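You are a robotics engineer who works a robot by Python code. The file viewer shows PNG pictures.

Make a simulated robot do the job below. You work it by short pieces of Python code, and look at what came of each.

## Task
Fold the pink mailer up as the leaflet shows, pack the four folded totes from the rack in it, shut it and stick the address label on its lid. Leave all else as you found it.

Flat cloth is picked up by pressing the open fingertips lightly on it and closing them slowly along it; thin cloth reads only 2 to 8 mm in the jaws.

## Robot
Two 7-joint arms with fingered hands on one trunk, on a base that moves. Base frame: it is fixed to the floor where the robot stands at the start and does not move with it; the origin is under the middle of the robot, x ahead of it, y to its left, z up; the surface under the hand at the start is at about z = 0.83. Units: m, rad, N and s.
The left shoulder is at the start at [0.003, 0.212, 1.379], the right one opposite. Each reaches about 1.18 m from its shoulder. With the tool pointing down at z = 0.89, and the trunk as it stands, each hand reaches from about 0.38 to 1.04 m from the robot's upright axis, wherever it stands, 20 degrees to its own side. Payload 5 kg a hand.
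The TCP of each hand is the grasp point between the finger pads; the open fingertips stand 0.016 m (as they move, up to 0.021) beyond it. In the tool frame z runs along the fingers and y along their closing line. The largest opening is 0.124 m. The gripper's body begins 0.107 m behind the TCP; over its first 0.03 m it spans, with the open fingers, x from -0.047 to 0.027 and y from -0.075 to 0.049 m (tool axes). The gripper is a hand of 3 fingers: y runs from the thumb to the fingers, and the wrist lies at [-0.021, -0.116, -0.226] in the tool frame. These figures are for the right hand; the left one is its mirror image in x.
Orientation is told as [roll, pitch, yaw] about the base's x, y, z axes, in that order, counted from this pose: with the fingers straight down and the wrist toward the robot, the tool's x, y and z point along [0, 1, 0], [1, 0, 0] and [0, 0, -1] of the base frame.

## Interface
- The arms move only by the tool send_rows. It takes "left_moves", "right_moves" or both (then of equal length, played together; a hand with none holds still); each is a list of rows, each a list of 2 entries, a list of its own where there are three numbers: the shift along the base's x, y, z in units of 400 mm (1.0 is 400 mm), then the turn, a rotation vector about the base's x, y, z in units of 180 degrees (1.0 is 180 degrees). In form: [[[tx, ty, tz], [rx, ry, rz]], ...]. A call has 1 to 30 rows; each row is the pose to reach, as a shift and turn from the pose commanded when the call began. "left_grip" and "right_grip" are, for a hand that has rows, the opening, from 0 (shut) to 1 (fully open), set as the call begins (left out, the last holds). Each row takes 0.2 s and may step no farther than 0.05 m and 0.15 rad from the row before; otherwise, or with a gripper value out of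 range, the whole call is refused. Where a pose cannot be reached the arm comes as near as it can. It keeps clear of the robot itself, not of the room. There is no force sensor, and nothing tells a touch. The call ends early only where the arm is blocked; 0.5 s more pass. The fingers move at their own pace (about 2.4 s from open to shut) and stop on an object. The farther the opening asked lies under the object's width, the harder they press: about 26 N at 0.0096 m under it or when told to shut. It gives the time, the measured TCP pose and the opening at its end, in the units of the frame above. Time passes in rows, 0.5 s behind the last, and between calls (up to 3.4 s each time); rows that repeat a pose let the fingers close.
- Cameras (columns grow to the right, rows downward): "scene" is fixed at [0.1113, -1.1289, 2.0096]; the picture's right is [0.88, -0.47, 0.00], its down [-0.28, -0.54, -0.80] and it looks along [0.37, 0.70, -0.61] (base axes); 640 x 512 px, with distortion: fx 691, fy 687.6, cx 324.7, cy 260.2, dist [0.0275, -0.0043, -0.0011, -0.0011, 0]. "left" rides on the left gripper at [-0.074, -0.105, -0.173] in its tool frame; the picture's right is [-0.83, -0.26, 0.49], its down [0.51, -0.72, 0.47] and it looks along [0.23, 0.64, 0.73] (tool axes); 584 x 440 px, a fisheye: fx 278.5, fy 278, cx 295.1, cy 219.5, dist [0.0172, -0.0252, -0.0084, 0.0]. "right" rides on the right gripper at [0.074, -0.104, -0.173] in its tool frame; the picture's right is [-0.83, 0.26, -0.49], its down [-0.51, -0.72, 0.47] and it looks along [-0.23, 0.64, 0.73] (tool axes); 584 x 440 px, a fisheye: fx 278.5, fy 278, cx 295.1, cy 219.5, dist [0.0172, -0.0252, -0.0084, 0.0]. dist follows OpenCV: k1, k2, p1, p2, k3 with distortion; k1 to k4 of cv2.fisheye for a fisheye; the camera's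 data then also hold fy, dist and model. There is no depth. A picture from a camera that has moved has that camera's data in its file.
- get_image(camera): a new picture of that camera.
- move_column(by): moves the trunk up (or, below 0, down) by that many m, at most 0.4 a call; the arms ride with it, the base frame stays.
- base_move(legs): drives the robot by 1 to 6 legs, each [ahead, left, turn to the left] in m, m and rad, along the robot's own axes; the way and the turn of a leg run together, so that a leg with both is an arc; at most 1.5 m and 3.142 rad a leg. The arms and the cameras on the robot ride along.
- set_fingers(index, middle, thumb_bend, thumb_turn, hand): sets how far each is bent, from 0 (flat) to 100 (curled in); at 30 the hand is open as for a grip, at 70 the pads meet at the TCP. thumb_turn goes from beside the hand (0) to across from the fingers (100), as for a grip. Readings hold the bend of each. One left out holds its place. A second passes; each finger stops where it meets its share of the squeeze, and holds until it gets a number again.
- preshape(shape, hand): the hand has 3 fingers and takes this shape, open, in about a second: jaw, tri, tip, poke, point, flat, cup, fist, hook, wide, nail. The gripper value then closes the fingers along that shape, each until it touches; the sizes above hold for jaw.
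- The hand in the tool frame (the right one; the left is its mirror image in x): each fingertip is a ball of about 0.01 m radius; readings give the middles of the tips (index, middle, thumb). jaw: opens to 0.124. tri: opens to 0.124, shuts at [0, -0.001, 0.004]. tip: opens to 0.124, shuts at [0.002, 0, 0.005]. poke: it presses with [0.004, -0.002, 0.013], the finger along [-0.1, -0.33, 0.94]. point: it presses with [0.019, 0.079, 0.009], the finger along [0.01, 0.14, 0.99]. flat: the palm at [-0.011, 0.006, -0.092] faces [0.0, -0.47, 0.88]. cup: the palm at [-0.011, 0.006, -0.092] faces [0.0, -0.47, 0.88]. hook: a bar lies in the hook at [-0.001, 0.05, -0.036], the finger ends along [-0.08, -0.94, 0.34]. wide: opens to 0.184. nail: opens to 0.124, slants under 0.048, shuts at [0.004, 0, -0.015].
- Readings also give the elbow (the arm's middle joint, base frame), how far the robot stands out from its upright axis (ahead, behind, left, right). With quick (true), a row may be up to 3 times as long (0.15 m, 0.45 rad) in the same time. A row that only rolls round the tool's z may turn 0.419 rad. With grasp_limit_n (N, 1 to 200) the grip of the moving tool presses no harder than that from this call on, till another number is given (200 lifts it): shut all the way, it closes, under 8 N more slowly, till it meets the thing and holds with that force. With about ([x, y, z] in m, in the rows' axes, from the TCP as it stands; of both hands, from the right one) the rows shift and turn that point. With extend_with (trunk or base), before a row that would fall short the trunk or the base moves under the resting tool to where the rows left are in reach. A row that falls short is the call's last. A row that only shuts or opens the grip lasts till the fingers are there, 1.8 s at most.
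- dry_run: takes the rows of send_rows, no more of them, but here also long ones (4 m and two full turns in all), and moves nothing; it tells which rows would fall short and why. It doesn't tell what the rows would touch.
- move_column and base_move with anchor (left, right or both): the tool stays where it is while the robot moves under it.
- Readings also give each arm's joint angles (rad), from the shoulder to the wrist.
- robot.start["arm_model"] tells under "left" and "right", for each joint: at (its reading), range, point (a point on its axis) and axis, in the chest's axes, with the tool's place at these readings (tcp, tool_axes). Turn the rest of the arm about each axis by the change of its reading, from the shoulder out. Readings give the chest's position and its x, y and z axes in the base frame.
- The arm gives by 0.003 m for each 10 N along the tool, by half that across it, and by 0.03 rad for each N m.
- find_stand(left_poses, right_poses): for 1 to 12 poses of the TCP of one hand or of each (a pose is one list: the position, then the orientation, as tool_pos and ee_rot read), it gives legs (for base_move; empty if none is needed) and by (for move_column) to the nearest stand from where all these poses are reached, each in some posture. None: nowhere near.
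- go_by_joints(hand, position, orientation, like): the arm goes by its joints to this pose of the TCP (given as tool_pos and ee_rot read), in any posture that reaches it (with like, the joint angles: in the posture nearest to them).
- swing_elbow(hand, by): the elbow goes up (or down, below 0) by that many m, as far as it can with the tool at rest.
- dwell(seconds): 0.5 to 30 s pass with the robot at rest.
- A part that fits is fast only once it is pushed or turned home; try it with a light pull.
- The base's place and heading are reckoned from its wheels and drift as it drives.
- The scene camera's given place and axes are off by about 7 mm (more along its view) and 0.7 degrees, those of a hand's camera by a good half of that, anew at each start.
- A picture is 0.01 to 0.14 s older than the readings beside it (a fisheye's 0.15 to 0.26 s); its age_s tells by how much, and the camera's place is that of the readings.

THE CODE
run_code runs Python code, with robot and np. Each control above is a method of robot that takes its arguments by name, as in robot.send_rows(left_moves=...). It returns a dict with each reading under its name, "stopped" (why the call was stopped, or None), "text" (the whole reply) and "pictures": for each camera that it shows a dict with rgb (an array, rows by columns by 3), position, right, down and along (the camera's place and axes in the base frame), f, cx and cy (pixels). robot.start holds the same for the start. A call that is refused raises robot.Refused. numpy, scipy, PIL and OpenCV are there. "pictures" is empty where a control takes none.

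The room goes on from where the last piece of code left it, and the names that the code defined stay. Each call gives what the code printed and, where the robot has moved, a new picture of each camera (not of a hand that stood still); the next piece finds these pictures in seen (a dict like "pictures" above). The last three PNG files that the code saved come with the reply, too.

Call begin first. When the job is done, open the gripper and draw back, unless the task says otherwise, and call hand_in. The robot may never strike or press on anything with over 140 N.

Request:
begin()

```text
The code runs in /workdir/runs/start0.
clock: 0.0
left_tool_pos: [0.6576, 0.5551, 1.0328]
left_ee_rot: [0.001, 0.0, -0.001]
left_finger_gap: 0.1237
left_shape: jaw
left_bend: [30.0, 30.0, 30.0, 97.0]
left_fingertips: [[-0.0092, 0.0717, 0.004], [0.0158, 0.0711, 0.005], [-0.0006, -0.0719, 0.0021]]
left_joint angles: [0.456, 0.679, 0.209, 1.702, 0.707, -1.499, -0.079]
left_elbow: [0.1579, 0.5163, 1.0412]
right_tool_pos: [0.6418, -0.0576, 1.0235]
right_ee_rot: [-0.002, 0.0, 0.001]
right_finger_gap: 0.1236
right_shape: jaw
right_bend: [30.0, 30.0, 30.0, 97.0]
right_fingertips: [[0.0093, 0.0708, 0.0043], [-0.0154, 0.0721, 0.0052], [0.0004, -0.0718, 0.0016]]
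right_joint angles: [0.834, 0.497, -0.817, 2.005, 0.389, -1.67, 0.904]
right_elbow: [0.3054, -0.4179, 1.0678]
trunk travel left (down, up): [-0.563, 0.0]
robot x, y, heading: [-0.0001, -0.0026, -0.005]
stands out: [0.753, 0.26, 0.642, 0.509]
chest position: [-0.0164, -0.0002, 1.3811]
chest axes: [[0.9931, 0.0, -0.1172], [0.0, 1.0, 0.0], [0.1172, 0.0, 0.9931]]
at 0 s; pictures: scene, right, left
```

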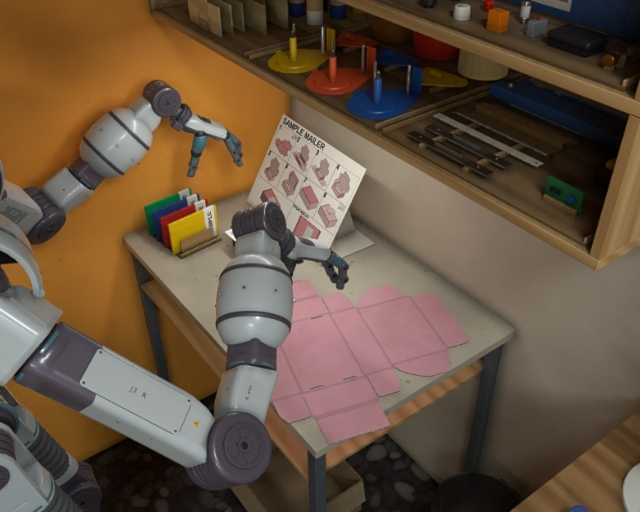

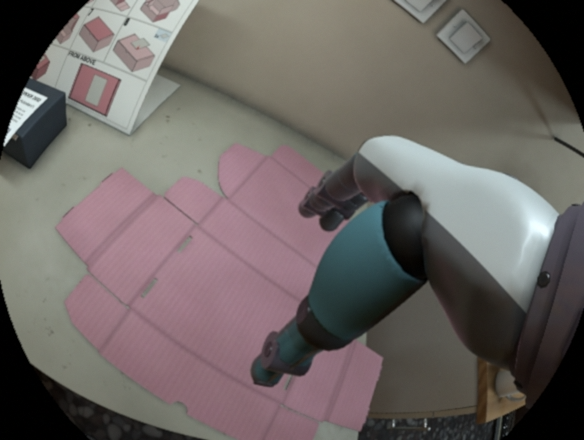

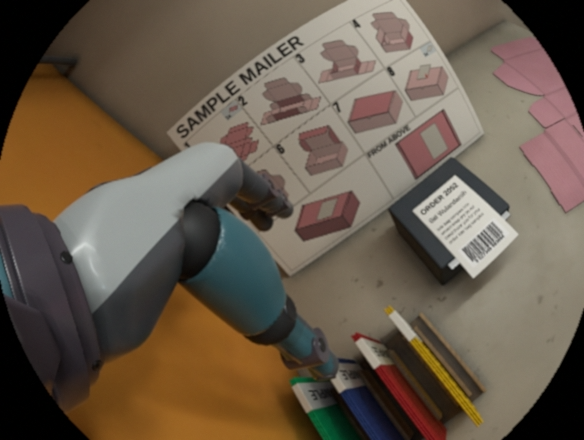

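```python
import os, json
print(os.getcwd(), os.listdir('.'))
for k,v in robot.start.items():
    if k=='pictures':
        for c,d in v.items():
            print(c,{kk:(vv if kk!='rgb' else vv.shape) for kk,vv in d.items()})
    else: print(k, v)
print([m for m in dir(robot) if not m.startswith('_')])
from PIL import Image
for c,d in robot.start['pictures'].items():
    im=Image.fromarray(d['rgb']); im.resize((im.width*2,im.height*2),Image.LANCZOS).save(f's_{c}.png')
```

```text
/workdir/runs/start0 ['now.json', '.link', '.new', '.mark', '.shown', 'printed.txt', 'pics']
stopped None
text clock: 0.0
left_tool_pos: [0.6576, 0.5551, 1.0328]
left_ee_rot: [0.001, 0.0, -0.001]
left_finger_gap: 0.1237
left_shape: jaw
left_bend: [30.0, 30.0, 30.0, 97.0]
left_fingertips: [[-0.0092, 0.0717, 0.004], [0.0158, 0.0711, 0.005], [-0.0006, -0.0719, 0.0021]]
left_joint angles: [0.456, 0.679, 0.209, 1.702, 0.707, -1.499, -0.079]
left_elbow: [0.1579, 0.5163, 1.0412]
right_tool_pos: [0.6418, -0.0576, 1.0235]
right_ee_rot: [-0.002, 0.0, 0.001]
right_finger_gap: 0.1236
right_shape: jaw
right_bend: [30.0, 30.0, 30.0, 97.0]
right_fingertips: [[0.0093, 0.0708, 0.0043], [-0.0154, 0.0721, 0.0052], [0.0004, -0.0718, 0.0016]]
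right_joint angles: [0.834, 0.497, -0.817, 2.005, 0.389, -1.67, 0.904]
right_elbow: [0.3054, -0.4179, 1.0678]
trunk travel left (down, up): [-0.563, 0.0]
robot x, y, heading: [-0.0001, -0.0026, -0.005]
stands out: [0.753, 0.26, 0.642, 0.509]
chest position: [-0.0164, -0.0002, 1.3811]
chest axes: [[0.9931, 0.0, -0.1172], [0.0, 1.0, 0.0], [0.1172, 0.0, 0.9931]]
clock 0.0
left_tool_pos [0.6576, 0.5551, 1.0328]
left_ee_rot [0.001, 0.0, -0.001]
left_finger_gap 0.1237
left_shape jaw
left_bend [30.0, 30.0, 30.0, 97.0]
left_fingertips [[-0.0092, 0.0717, 0.004], [0.0158, 0.0711, 0.005], [-0.0006, -0.0719, 0.0021]]
left_joint angles [0.456, 0.679, 0.209, 1.702, 0.707, -1.499, -0.079]
left_elbow [0.1579, 0.5163, 1.0412]
right_tool_pos [0.6418, -0.0576, 1.0235]
right_ee_rot [-0.002, 0.0, 0.001]
right_finger_gap 0.1236
right_shape jaw
right_bend [30.0, 30.0, 30.0, 97.0]
right_fingertips [[0.0093, 0.0708, 0.0043], [-0.0154, 0.0721, 0.0052], [0.0004, -0.0718, 0.0016]]
right_joint angles [0.834, 0.497, -0.817, 2.005, 0.389, -1.67, 0.904]
right_elbow [0.3054, -0.4179, 1.0678]
trunk travel left (down, up) [-0.563, 0.0]
robot x, y, heading [-0.0001, -0.0026, -0.005]
stands out [0.753, 0.26, 0.642, 0.509]
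chest position [-0.0164, -0.0002, 1.3811]
chest axes [[0.9931, 0.0, -0.1172], [0.0, 1.0, 0.0], [0.1172, 0.0, 0.9931]]
scene {'position': array([ 0.1113, -1.1289,  2.0096]), 'right': array([ 0.8845, -0.4665,  0.    ]), 'down': array([-0.2826, -0.5359, -0.7956]), 'along': array([ 0.3711,  0.7037, -0.6059]), 'f': 691.0, 'cx': 324.7, 'cy': 260.2, 'fy': 687.6, 'dist': array([ 0.0275, -0.0043, -0.0011, -0.0011,  0.    ]), 'model': 'radial', 'age_s': 0.048, 'rgb': (512, 640, 3)}
right {'position': array([0.5385, 0.0158, 1.1957]), 'right': array([ 0.2623, -0.8304,  0.4917]), 'down': array([-0.7231, -0.5065, -0.4697]), 'along': array([ 0.639 , -0.2323, -0.7332]), 'f': 278.5, 'cx': 295.1, 'cy': 219.5, 'fy': 278.0, 'dist': array([ 0.0172, -0.0252, -0.0084,  0.    ]), 'model': 'fisheye', 'age_s': 0.213, 'rgb': (440, 584, 3)}
left {'position': array([0.5527, 0.4815, 1.2054]), 'right': array([-0.2609, -0.8298, -0.4934]), 'down': array([-0.7225,  0.5069, -0.4702]), 'along': array([ 0.6403,  0.2339, -0.7317]), 'f': 278.5, 'cx': 295.1, 'cy': 219.5, 'fy': 278.0, 'dist': array([ 0.0172, -0.0252, -0.0084,  0.    ]), 'model': 'fisheye', 'age_s': 0.175, 'rgb': (440, 584, 3)}
arm_model {'left': {'at': [0.4564, 0.67806, 0.20961, 1.70239, 0.70686, -1.49871, -0.07871], 'range': [[-1.15192, 2.96706], [-0.40143, 2.56563], [-2.56563, 2.56563], [0.03491, 2.51327], [-2.86234, 2.86234], [-2.00713, 2.00713], [-3.00197, 3.00197]], 'point': [[0.02, 0.1279, 0.0], [0.02, 0.2117, 0.0], [0.0692, 0.3018, -0.1003], [0.2136, 0.5176, -0.3148], [0.3383, 0.5518, -0.2473], [0.569, 0.5754, -0.0565], [0.607, 0.5754, -0.0963]], 'axis': [[0.0, -1.0, 0.0], [0.8977, 0.0, 0.4407], [-0.3432, -0.6273, 0.6991], [0.4572, -0.7617, -0.459], [-0.7683, -0.0784, -0.6353], [0.0567, -0.9969, 0.0544], [-0.6913, 0.0001, 0.7226]], 'slides':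 [False, False, False, False, False, False, False], 'tcp': [0.7104, 0.554, -0.2669], 'tool_axes': [[0.0, 1.0, -0.0001], [0.9931, 0.0, 0.1172], [0.1172, -0.0001, -0.9931]]}, 'right': {'at': [0.83409, 0.49829, -0.81629, 2.00538, 0.38991, -1.66958, 0.90391], 'range': [[-1.15192, 2.96706], [-0.40143, 2.56563], [-2.56563, 2.56563], [0.03491, 2.51327], [-2.86234, 2.86234], [-2.00713, 2.00713], [-3.00197, 3.00197]], 'point': [[0.02, -0.128, 0.0], [0.02, -0.2117, 0.0], [0.1134, -0.2803, -0.0847], [0.357, -0.4174, -0.2725], [0.4424, -0.3128, -0.2175], [0.5557, -0.0781, -0.0684], [0.5937, -0.0781, -0.1081]], 'axis': [[0.0, -1.0, 0.0], [-0.6719, 0.0, -0.7407], [0.6506, -0.4779, -0.5902], [0.2471, -0.6017, 0.7596], [0.3774, 0.7817, 0.4965], [0.5678, -0.6189, 0.5428], [0.6908, -0.0004, -0.723]], 'slides': [False, False, False, False, False, False, False], 'tcp': [0.697, -0.0568, -0.2788], 'tool_axes': [[0.0006, 1.0, 0.0], [0.9932, -0.0006, 0.1166], [0.1166, 0.0, -0.9932]]}}
['Refused', 'start']
at 0 s; pictures: s_scene.png, s_right.png, s_left.png
```

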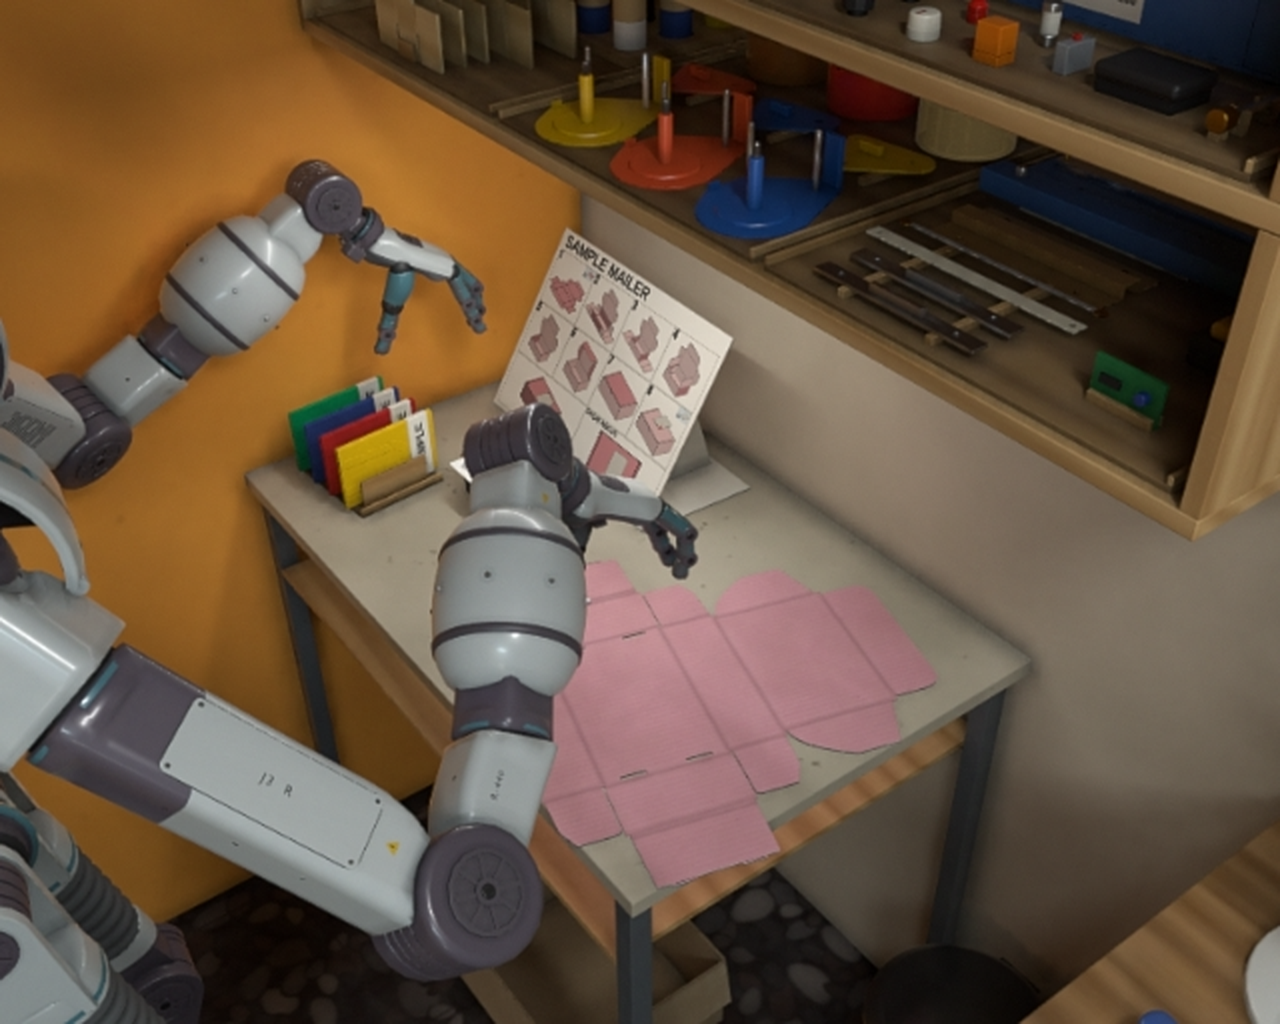

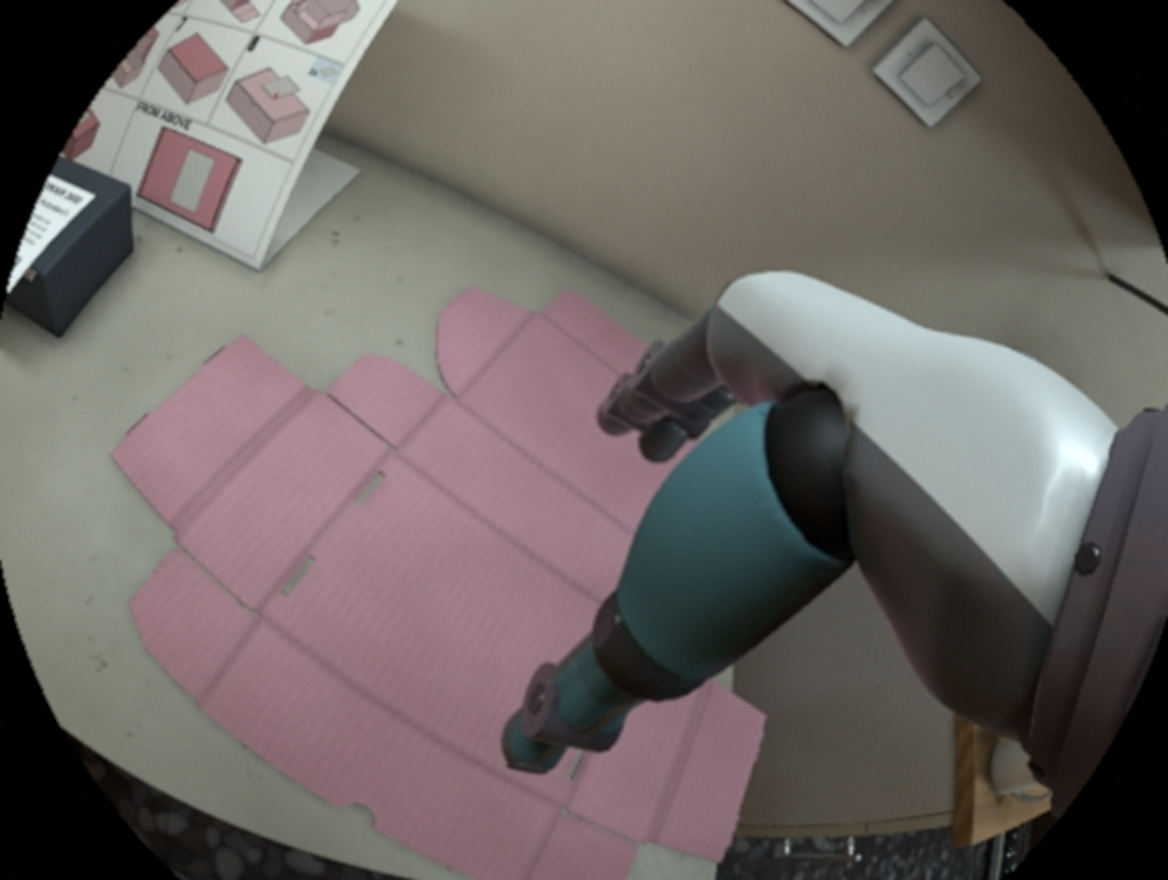

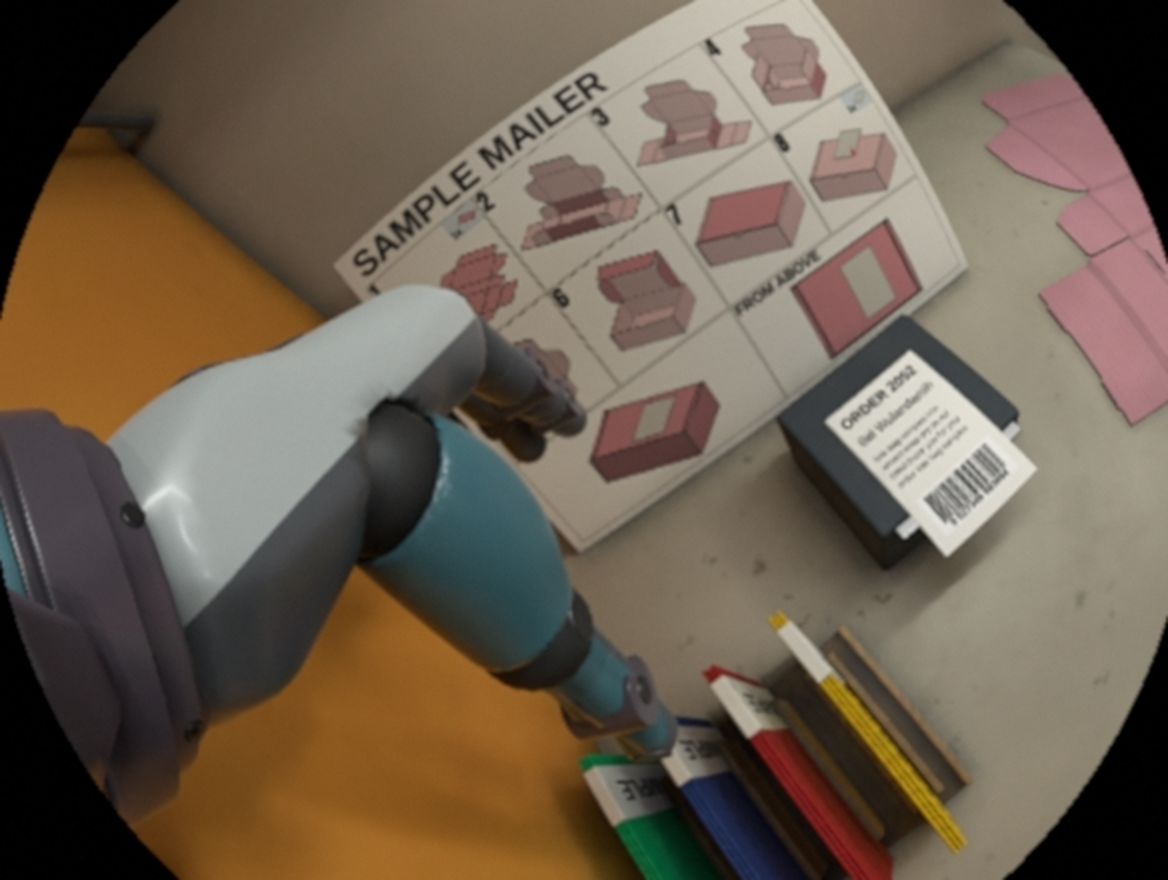

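```python
import time, cv2
lib = r'''
import numpy as np, cv2, time
from PIL import Image
from scipy.spatial.transform import Rotation as Rot, Slerp
R0=np.array([[0,1,0],[1,0,0],[0,0,-1.]]).T
def rpy2R(r): return Rot.from_euler('xyz',r).as_matrix()@R0
def R2rpy(R): return Rot.from_matrix(R@R0.T).as_euler('xyz')
def rot(axis,deg):
    a={'x':[1,0,0],'y':[0,1,0],'z':[0,0,1]}[axis] if isinstance(axis,str) else axis
    a=np.array(a,float); a/=np.linalg.norm(a)
    return Rot.from_rotvec(a*np.radians(deg)).as_matrix()
def camR(c):
    M=np.array([c['right'],c['down'],c['along']]).T
    u,s,vt=np.linalg.svd(M); return u@vt
def proj(c,P):
    P=np.atleast_2d(np.array(P,float)); X=(P-np.array(c['position']))@camR(c)
    d=c['dist']
    if c['model']=='fisheye':
        r=np.hypot(X[:,0],X[:,1])+1e-12; th=np.arctan2(r,X[:,2])
        thc=np.minimum(th,1.35)
        td=thc*(1+d[0]*thc**2+d[1]*thc**4+d[2]*thc**6+d[3]*thc**8)+(th-thc)*3
        x=X[:,0]/r*td; y=X[:,1]/r*td
    else:
        a=X[:,0]/X[:,2]; b=X[:,1]/X[:,2]; r2=a*a+b*b
        k=1+d[0]*r2+d[1]*r2*r2+d[4]*r2**3
        x=a*k+2*d[2]*a*b+d[3]*(r2+2*a*a); y=b*k+d[2]*(r2+2*b*b)+2*d[3]*a*b
    return np.stack([c['f']*x+c['cx'],c['fy']*y+c['cy']],1)
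def ray(c,uv):
    uv=np.atleast_2d(np.array(uv,float)); d=c['dist']
    x=(uv[:,0]-c['cx'])/c['f']; y=(uv[:,1]-c['cy'])/c['fy']
    if c['model']=='fisheye':
        td=np.hypot(x,y)+1e-12; th=td.copy()
        for _ in range(40): th=td/(1+d[0]*th**2+d[1]*th**4+d[2]*th**6+d[3]*th**8)
        X=np.stack([x/td*np.sin(th),y/td*np.sin(th),np.cos(th)],1)
    else:
        a=x.copy(); b=y.copy()
        for _ in range(20):
            r2=a*a+b*b; k=1+d[0]*r2+d[1]*r2*r2+d[4]*r2**3
            a,b=(x-2*d[2]*a*b-d[3]*(r2+2*a*a))/k,(y-d[2]*(r2+2*b*b)-2*d[3]*a*b)/k
        X=np.stack([a,b,np.ones_like(a)],1); X/=np.linalg.norm(X,axis=1)[:,None]
    return X@camR(c).T
def onz(c,uv,z):
    D=ray(c,uv); p=np.array(c['position']); t=(z-p[2])/D[:,2]; return p+D*t[:,None]
def onplane(c,uv,p0,n):
    D=ray(c,uv); p=np.array(c['position']); n=np.array(n,float); t=((np.array(p0)-p)@n)/(D@n); return p+D*t[:,None]
def tri(obs):
    A=np.zeros((3,3)); b=np.zeros(3)
    for c,uv in obs:
        d=ray(c,uv)[0]; M=np.eye(3)-np.outer(d,d); A+=M; b+=M@np.array(c['position'])
    P=np.linalg.solve(A,b)
    return P,[np.round(proj(c,P)[0]-np.array(uv),1).tolist() for c,uv in obs]
def sample(c,P,H,W):
    uv=proj(c,P.reshape(-1,3)).astype(np.float32)
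    return cv2.remap(c['rgb'],uv[:,0].reshape(H,W),uv[:,1].reshape(H,W),cv2.INTER_CUBIC)
def topview(c,z,xr,yr,res=0.001,grid=0.05,gain=1.0):
    # picture: up = +x, left = +y
    xs=np.arange(xr[1],xr[0],-res); ys=np.arange(yr[1],yr[0],-res)
    Y,X=np.meshgrid(ys,xs); P=np.stack([X,Y,np.full_like(X,z)],-1)
    im=sample(c,P,*X.shape); im=np.clip(im*gain,0,255).astype(np.uint8).copy()
    if grid:
        for x in np.arange(np.ceil(xr[0]/grid)*grid,xr[1],grid):
            r=int(round((xr[1]-x)/res)); cv2.putText(im,'%.2f'%x,(2,r+4),0,0.4,(255,255,0),1)
            for y in np.arange(np.ceil(yr[0]/grid)*grid,yr[1],grid):
                cc=int(round((yr[1]-y)/res)); cv2.drawMarker(im,(cc,r),(0,0,255),cv2.MARKER_CROSS,7,1)
        for y in np.arange(np.ceil(yr[0]/grid)*grid,yr[1],grid):
            cc=int(round((yr[1]-y)/res)); cv2.putText(im,'%.2f'%y,(cc-15,12),0,0.4,(255,255,0),1)
    return im
def vcam(c,target,fov=40,size=900,up=(0,0,1),gain=1.0):
    p=np.array(c['position']); a=np.array(target,float)-p; a/=np.linalg.norm(a)
    r=np.cross(a,up); r/=np.linalg.norm(r); d=np.cross(a,r)
    f=size/2/np.tan(np.radians(fov/2)); g=(np.arange(size)-size/2)/f
    U,V=np.meshgrid(g,g); P=p+a+U[...,None]*r+V[...,None]*d
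    im=np.clip(sample(c,P,size,size)*gain,0,255).astype(np.uint8).copy()
    return dict(rgb=im,position=p,right=r,down=d,along=a,f=f,fy=f,cx=size/2,cy=size/2,dist=np.zeros(5),model='radial')
def save(im,name):
    if isinstance(im,dict): im=im['rgb']
    Image.fromarray(im).save(name+'.png')
def crop(c,x0,y0,x1,y1,s=4,gain=1.0):
    im=c['rgb'][y0:y1,x0:x1]; im=np.clip(im*gain,0,255).astype(np.uint8)
    return cv2.resize(im,None,fx=s,fy=s,interpolation=cv2.INTER_CUBIC)
'''
open('lib.py','w').write(lib); exec(lib)
P0=robot.start['pictures']
save(topview(P0['scene'],0.83,(0.3,1.15),(-0.5,0.8),0.001,gain=1.2),'t1')
save(topview(P0['right'],0.83,(0.3,1.15),(-0.5,0.8),0.001,gain=1.2),'t2')
save(topview(P0['left'],0.83,(0.3,1.15),(-0.5,0.8),0.001,gain=1.2),'t3')
```

```text
at 0 s; pictures: t1.png, t2.png, t3.png
```

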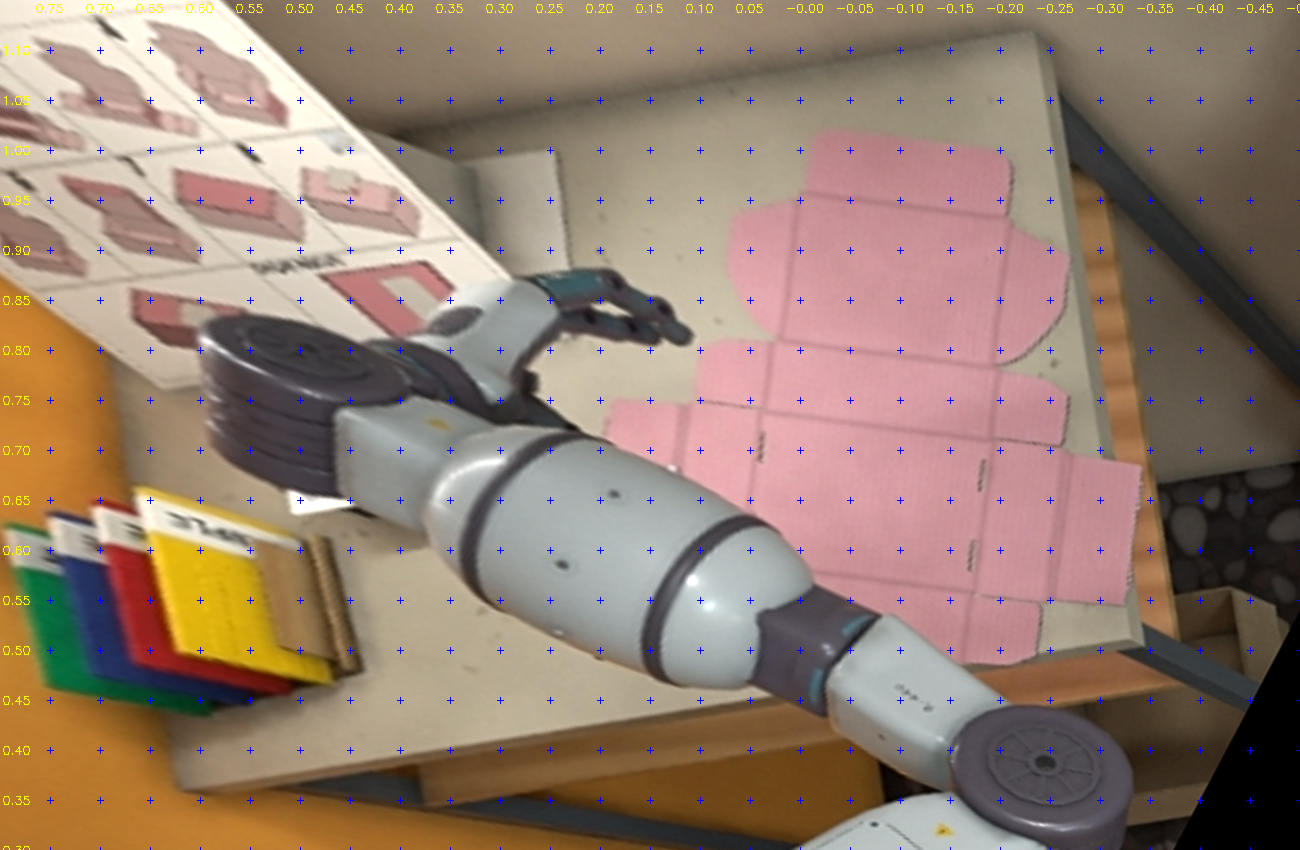

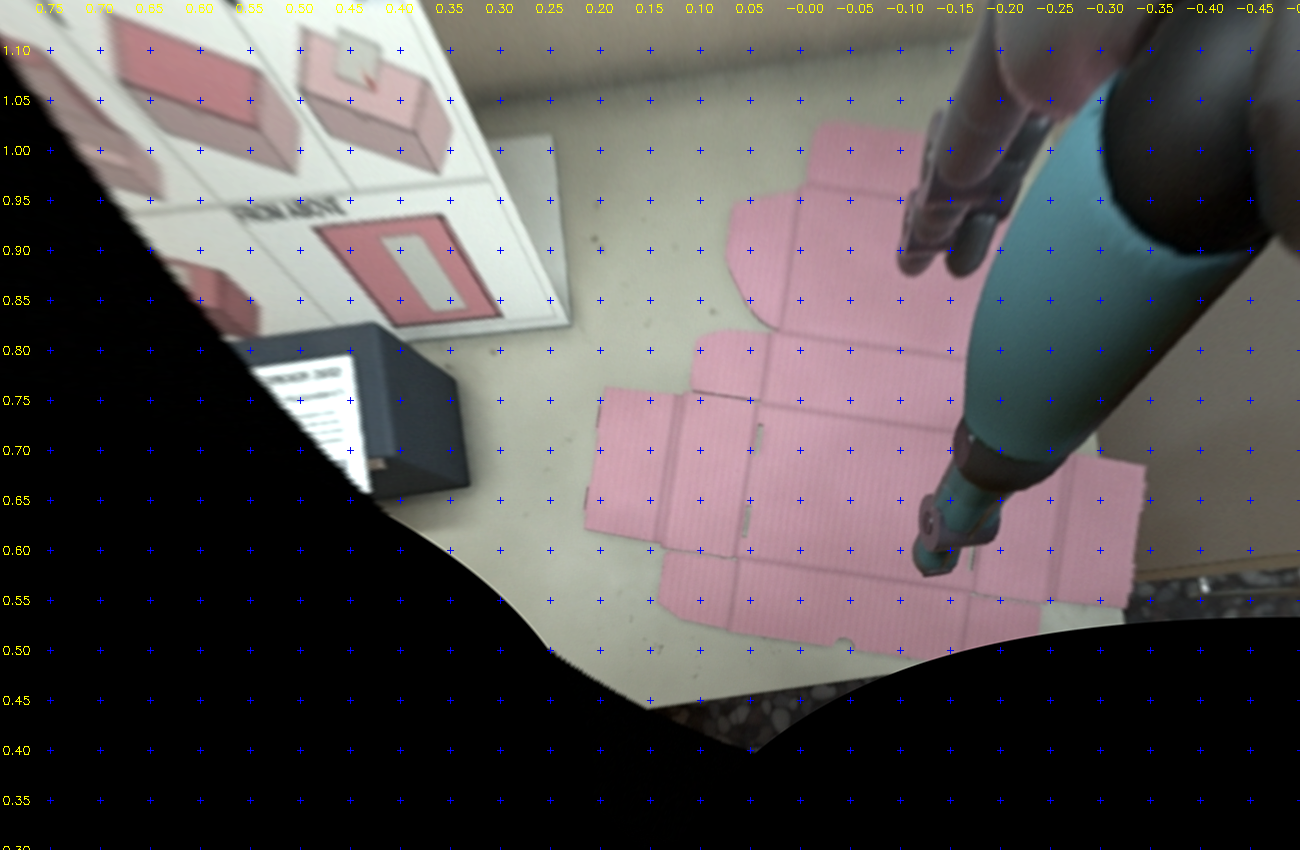

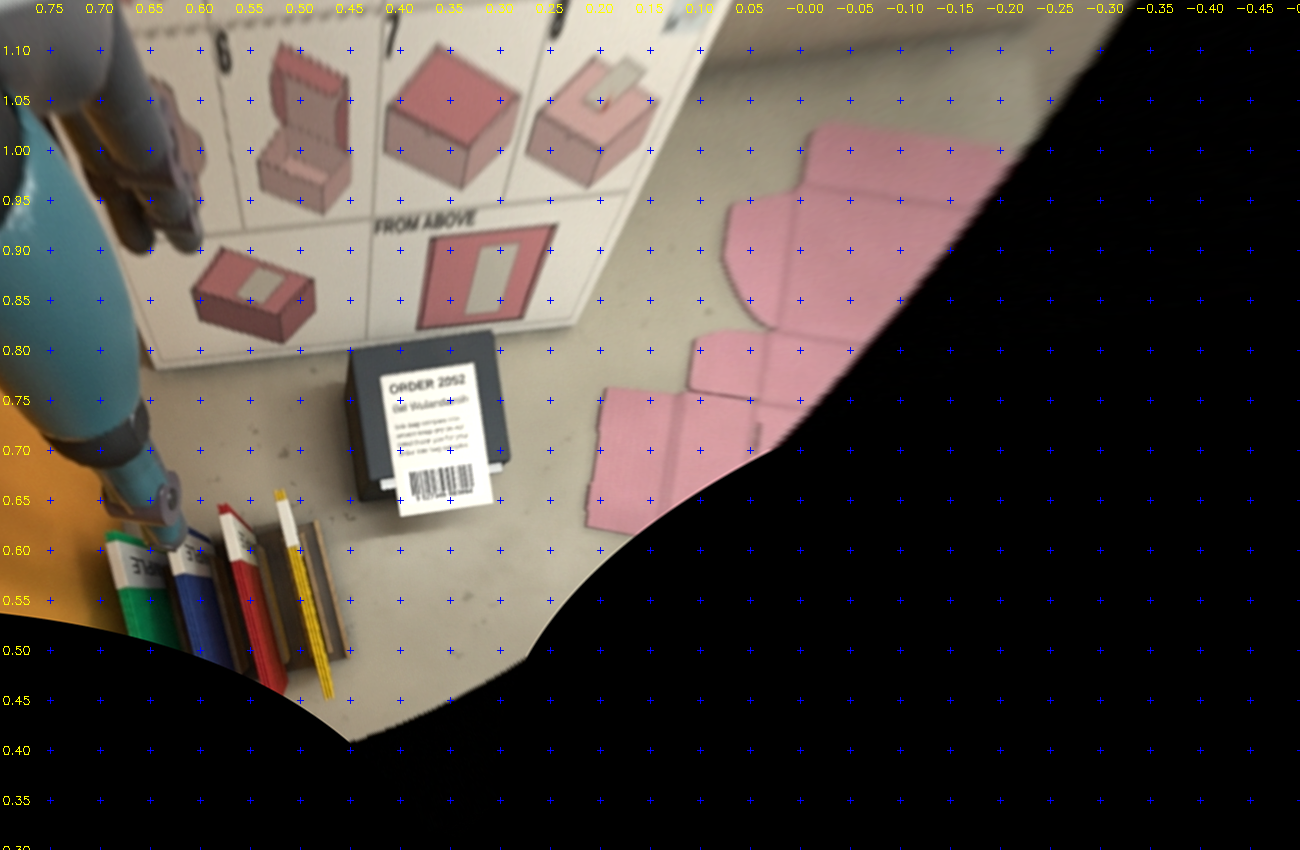

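```python
S,Rr,L=P0['scene'],P0['right'],P0['left']
h=lambda u,v:((u+0.5)/2-0.5,(v+0.5)/2-0.5)
print('leaf TL',tri([(S,h(567,229)),(L,h(334,265))]))
print('leaf BR',tri([(Rr,h(260,268)),(L,h(968,270))]))
print('blank corner',tri([(Rr,h(243,337)),(L,h(1041,296)),(S,h(615,560))]))
print('blank corner2',tri([(Rr,h(112,457)),(L,h(1133,423))]))
print('yellow top far',tri([(S,h(431,410)),(L,h(776,616))]))
print('yellow top near',tri([(S,h(335,449)),(L,h(961,847))]))
print('green top far',tri([(S,h(380,377)),(L,h(584,760))]))
print('label corner',tri([(S,h(451,461)),(L,h(946,555))]))
print('label corner',tri([(Rr,h(96,192)),(L,h(911,351))]))
print('disp corner',tri([(Rr,h(131,183)),(L,h(908,314))]))
for z in (1.2,1.3,1.4,1.5):
    print(z,onz(S,[h(300,20),h(1195,538),h(1280,490)],z).round(3))
print(onz(S,[h(246,476),h(632,905),h(1030,660),h(520,385)],0.83).round(3))
```

```text
leaf TL (array([0.90479067, 0.64569919, 1.09486035]), [[-0.2, -1.1], [2.1, 0.7]])
leaf BR (array([0.82365165, 0.2289182 , 0.83189187]), [[-0.8, 1.2], [-0.7, -1.3]])
blank corner (array([0.75864691, 0.19293993, 0.82708764]), [[-0.8, 2.4], [0.4, 0.9], [1.3, -1.5]])
blank corner2 (array([0.62236615, 0.21263997, 0.83149735]), [[0.5, -0.8], [0.4, 0.7]])
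yellow top far (array([0.6246827 , 0.51070296, 0.9280361 ]), [[1.9, -0.8], [1.9, 5.5]])
yellow top near (array([0.47159208, 0.47540696, 0.92558387]), [[2.4, 0.3], [-0.5, 6.1]])
green top far (array([0.59418054, 0.6420039 , 0.9201576 ]), [[2.5, -0.4], [0.4, 6.2]])
label corner (array([0.61470495, 0.41548965, 0.89923207]), [[1.6, -0.7], [1.6, 4.2]])
label corner (array([0.73988966, 0.3583978 , 0.90825356]), [[-0.9, 1.4], [-1.0, -1.8]])
disp corner (array([0.76675626, 0.34023047, 0.90644375]), [[-1.0, 1.5], [-1.0, -1.8]])
1.2 [[ 0.75   1.453  1.2  ]
 [ 1.052 -0.454  1.2  ]
 [ 1.183 -0.436  1.2  ]]
1.3 [[ 0.671  1.135  1.3  ]
 [ 0.936 -0.537  1.3  ]
 [ 1.051 -0.521  1.3  ]]
1.4 [[ 0.592  0.816  1.4  ]
 [ 0.819 -0.621  1.4  ]
 [ 0.919 -0.607  1.4  ]]
1.5 [[ 0.513  0.497  1.5  ]
 [ 0.703 -0.704  1.5  ]
 [ 0.786 -0.693  1.5  ]]
[[ 0.361  0.614  0.83 ]
 [ 0.512 -0.331  0.83 ]
 [ 1.118 -0.233  0.83 ]
 [ 0.818  0.662  0.83 ]]
at 0 s; pictures: none, as the robot has not moved
```

```python
lib2 = r'''
ST={'r':None}
CMD={}
def upd(r):
    ST['r']=r; return r
def meas(hand,r=None):
    r=r or ST['r']; return np.array(r[hand+'_tool_pos'],float), rpy2R(r[hand+'_ee_rot'])
def sync(hand=None):
    for h_ in ([hand] if hand else ['left','right']): CMD[h_]=meas(h_)
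def ang(Ra,Rb): return np.linalg.norm(Rot.from_matrix(Rb@Ra.T).as_rotvec())
def interp(p0,Ra,p1,Rb,step=0.03,astep=0.11,n=None):
    rv=Rot.from_matrix(Rb@Ra.T).as_rotvec()
    if n is None: n=max(1,int(np.ceil(max(np.linalg.norm(p1-p0)/step,np.linalg.norm(rv)/astep)-1e-6)))
    return [(p0+(p1-p0)*k/n,Rot.from_rotvec(rv*k/n).as_matrix()@Ra) for k in range(1,n+1)]
def dense(hand,wps,step=0.03,astep=0.11):
    p,R=CMD[hand]; out=[]
    for w in wps:
        p1=np.array(w[0],float); R1=R if w[1] is None else w[1]
        out+=interp(p,R,p1,R1,step,astep); p,R=p1,R1
    return out
def torows(hand,poses):
    p0,Ra=CMD[hand]
    return [[((p-p0)/0.4).tolist(),(Rot.from_matrix(R@Ra.T).as_rotvec()/np.pi).tolist()] for p,R in poses]
def report(hands=('left','right')):
    r=ST['r']
    for h_ in hands:
        p,R=meas(h_); pc,Rc=CMD[h_]
        print(h_,'pos',p.round(4),'rpy',np.degrees(r[h_+'_ee_rot']).round(1),'err mm',((p-pc)*1000).round(1),'deg',np.degrees(Rot.from_matrix(R@Rc.T).as_rotvec()).round(1),'gap',r[h_+'_finger_gap'],'bend',r[h_+'_bend'])
def play(left=None,right=None,lg=None,rg=None,quiet=False,**kw):
    seqs={k:list(v) for k,v in (('left',left),('right',right)) if v is not None}
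    n=max(len(v) for v in seqs.values())
    for k,v in seqs.items():
        while len(v)<n: v.append(v[-1] if v else CMD[k])
    i=0; ok=True
    while i<n:
        a=dict(kw); j=min(n,i+30)
        # keep the turn of a call under 170 degrees
        for k,v in seqs.items():
            for m in range(i,j):
                if ang(CMD[k][1],v[m][1])>2.9: j=m; break
        for k,v in seqs.items(): a[k+'_moves']=torows(k,v[i:j])
        if i==0:
            if lg is not None: a['left_grip']=float(lg)
            if rg is not None: a['right_grip']=float(rg)
        r=upd(robot.send_rows(**a))
        if r['stopped']:
            print('STOPPED:',r['stopped']); ok=False
            for k in seqs:
                print(k,'aim',seqs[k][j-1][0].round(4),'at',r[k+'_tool_pos']); sync(k)
            break
        for k,v in seqs.items(): CMD[k]=v[j-1]
        i=j
    if not quiet: report(list(seqs))
    return ok
def go(hand,p=None,R=None,grip=None,step=0.03,astep=0.11,hold=0,quiet=False,**kw):
    p=CMD[hand][0] if p is None else np.array(p,float)
    return path(hand,[(p,R)],grip,step,astep,hold,quiet,**kw)
def path(hand,wps,grip=None,step=0.03,astep=0.11,hold=0,quiet=False,**kw):
    s=dense(hand,wps,step,astep); s+= [s[-1]]*hold
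    return play(**{hand:s,hand[0]+'g':grip},quiet=quiet,**kw)
def rel(hand,d,**kw): return go(hand,CMD[hand][0]+np.array(d,float),**kw)
def dry(hand,wps,show=True):
    r=robot.dry_run(**{hand+'_moves':torows(hand,[(np.array(p,float),R) for p,R in wps])})
    if show: print(r['text'])
    return r
def pic(cam):
    r=robot.get_image(camera=cam); return r['pictures'][cam]
'''
open('lib2.py','w').write(lib2); exec(lib2)
upd(robot.start); sync()
BL=np.array([0.785,0.645,0.83]); BR=np.array([0.824,0.229,0.83]); TL=np.array([0.905,0.650,1.095])
def leafview(c,res=0.0004,gain=1.4,ur=(-0.01,0.43),vr=(-0.01,0.30)):
    u=(BR-BL)/np.linalg.norm(BR-BL); v=TL-BL; v-=u*(v@u); v/=np.linalg.norm(v)
    U,V=np.meshgrid(np.arange(*ur,res),np.arange(vr[1],vr[0],-res))
    P=BL+U[...,None]*u+V[...,None]*v
    return np.clip(sample(c,P,*U.shape)*gain,0,255).astype(np.uint8)
save(leafview(L),'leaf')
print(ray(L,[h(150,120),h(75,125)]),ray(Rr,[h(1110,277)]))
```

```text
[[0.88210135 0.44058848 0.16667032]
 [0.81677852 0.5012498  0.28569475]] [[ 0.74000021 -0.66360136  0.10969467]]
at 0 s; pictures: leaf.png
```

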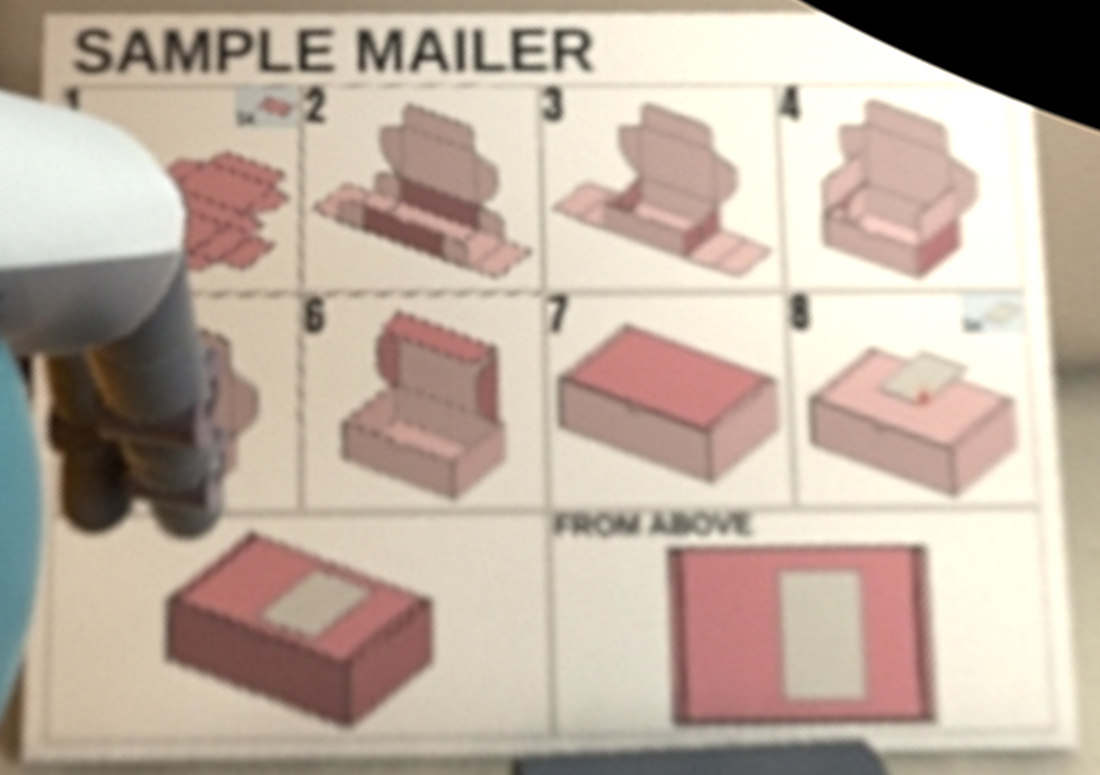

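```python
CAMT={'left':np.array([-0.074,-0.105,-0.173]),'right':np.array([0.074,-0.104,-0.173])}
def campose(hand,cpos,R): return np.array(cpos)-R@CAMT[hand]
R=rpy2R(np.radians([0,-8,28]))
p=campose('left',(0.665,0.47,1.15),R); print(p, p+R@[0,0.091,0.015], p+R@[0.021,-0.116,-0.226])
dry('left',[(p,R)])
go('left',p,R)
c=pic('left'); cl1=c
save(leafview(c,0.0003,ur=(-0.01,0.43),vr=(0.06,0.30)),'leaf')
```

```text
[0.74332504 0.59545635 0.9932968 ] [0.82473457 0.63874256 0.99110753] [0.60426952 0.54530319 1.2009533 ]
every row is in reach
left fingertips at the last pose, as now bent (base frame): [[0.81, 0.62, 0.999], [0.798, 0.642, 0.998], [0.68, 0.561, 0.981]]
left pos [0.7432 0.5937 0.9927] rpy [-0.3 -7.9 27.8] err mm [-0.1 -1.8 -0.6] deg [-0.3 -0.1 -0.3] gap 0.1237 bend [30.0, 30.0, 30.0, 97.0]
at 2 s; pictures: scene, left, leaf.png
```

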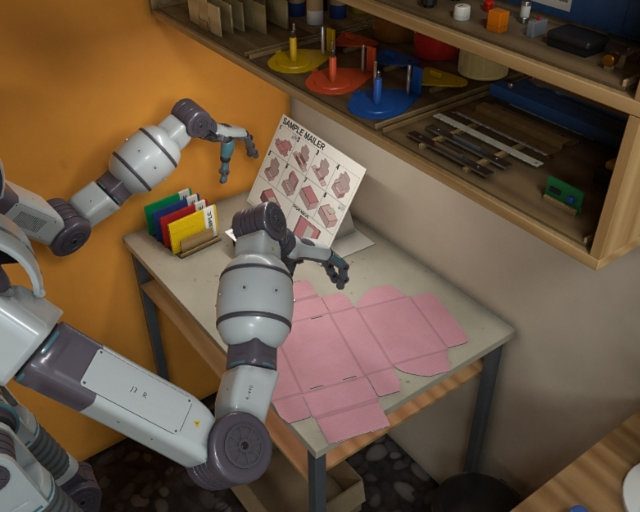

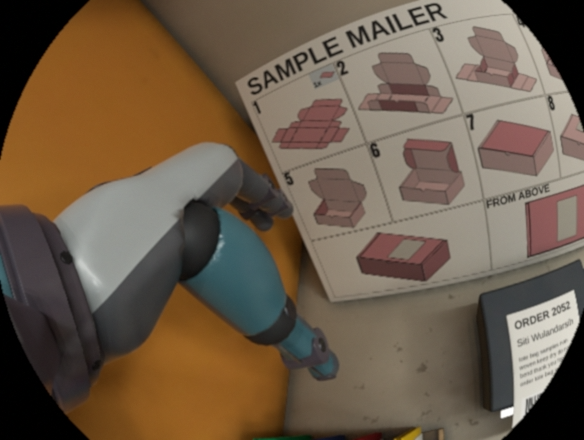

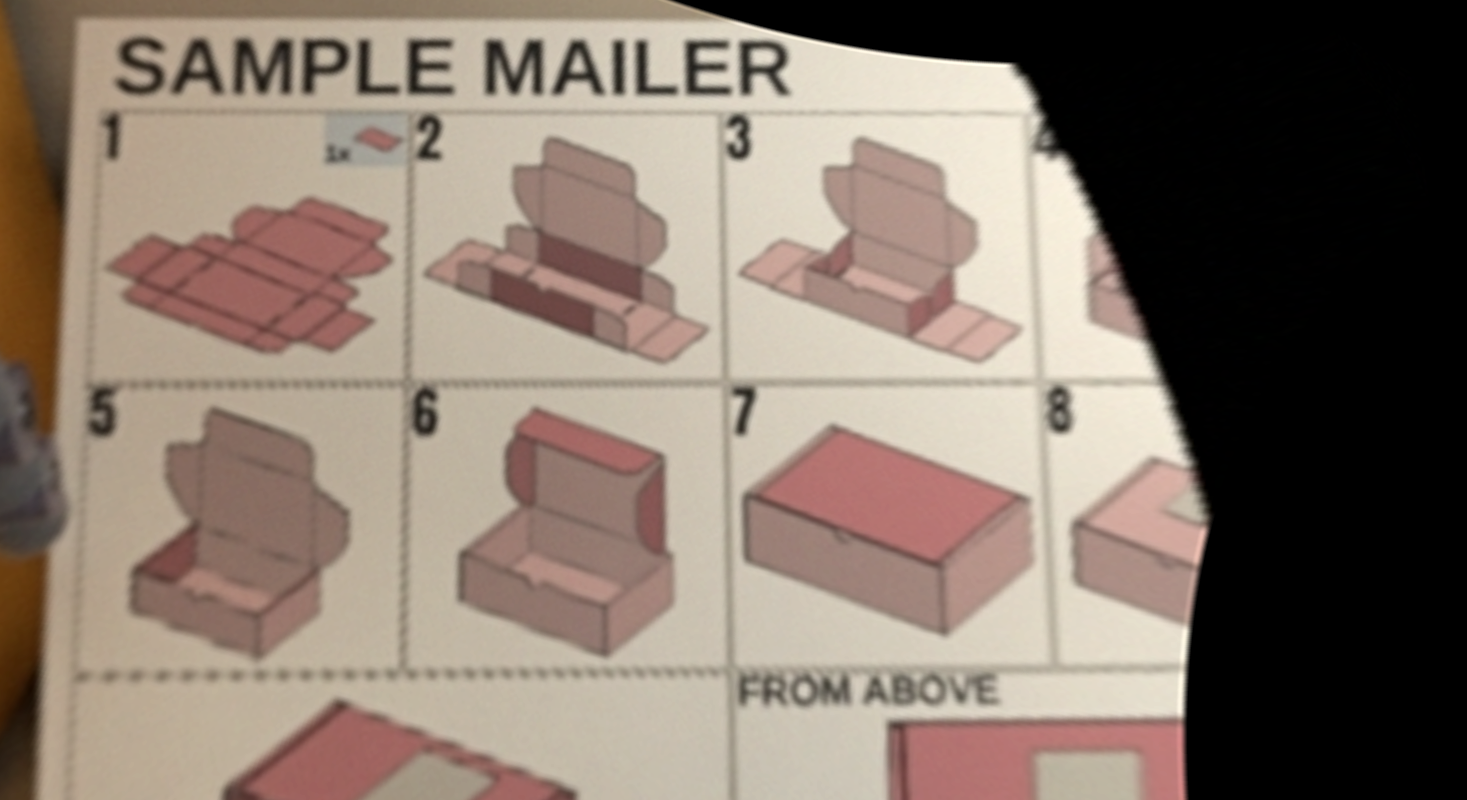

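```python
R=rpy2R(np.radians([0,-5,10]))
go('left',campose('left',(0.62,0.44,1.17),R),R)
go('left',campose('left',(0.64,0.33,1.15),R),R)
cl2=pic('left')
save(leafview(cl2,0.00025,ur=(0.18,0.44),vr=(-0.01,0.27)),'leaf')
R=rpy2R(np.radians([0,5,10]))
go('left',campose('left',(0.44,0.36,1.19),R),R)
cl3=pic('left')
save(crop(cl2,200,0,584,440,3,1.3),'a')
```

```text
left pos [0.7259 0.533  1.0058] rpy [ 0.5 -5.2  9.8] err mm [ 0.9 -0.7 -1. ] deg [ 0.5 -0.1 -0.2] gap 0.1237 bend [30.0, 30.0, 30.0, 97.0]
left pos [0.7468 0.4232 0.9859] rpy [ 0.1 -5.2  9.9] err mm [ 1.8 -0.5 -0.9] deg [ 0.1 -0.1 -0.1] gap 0.1237 bend [30.0, 30.0, 30.0, 97.0]
left pos [0.5159 0.4476 1.0073] rpy [-0.1  4.5 10.1] err mm [ 0.6 -0.8 -1.2] deg [-0.  -0.5  0.2] gap 0.1237 bend [30.0, 30.0, 30.0, 97.0]
at 6 s; pictures: scene, left, leaf.png, a.png
```

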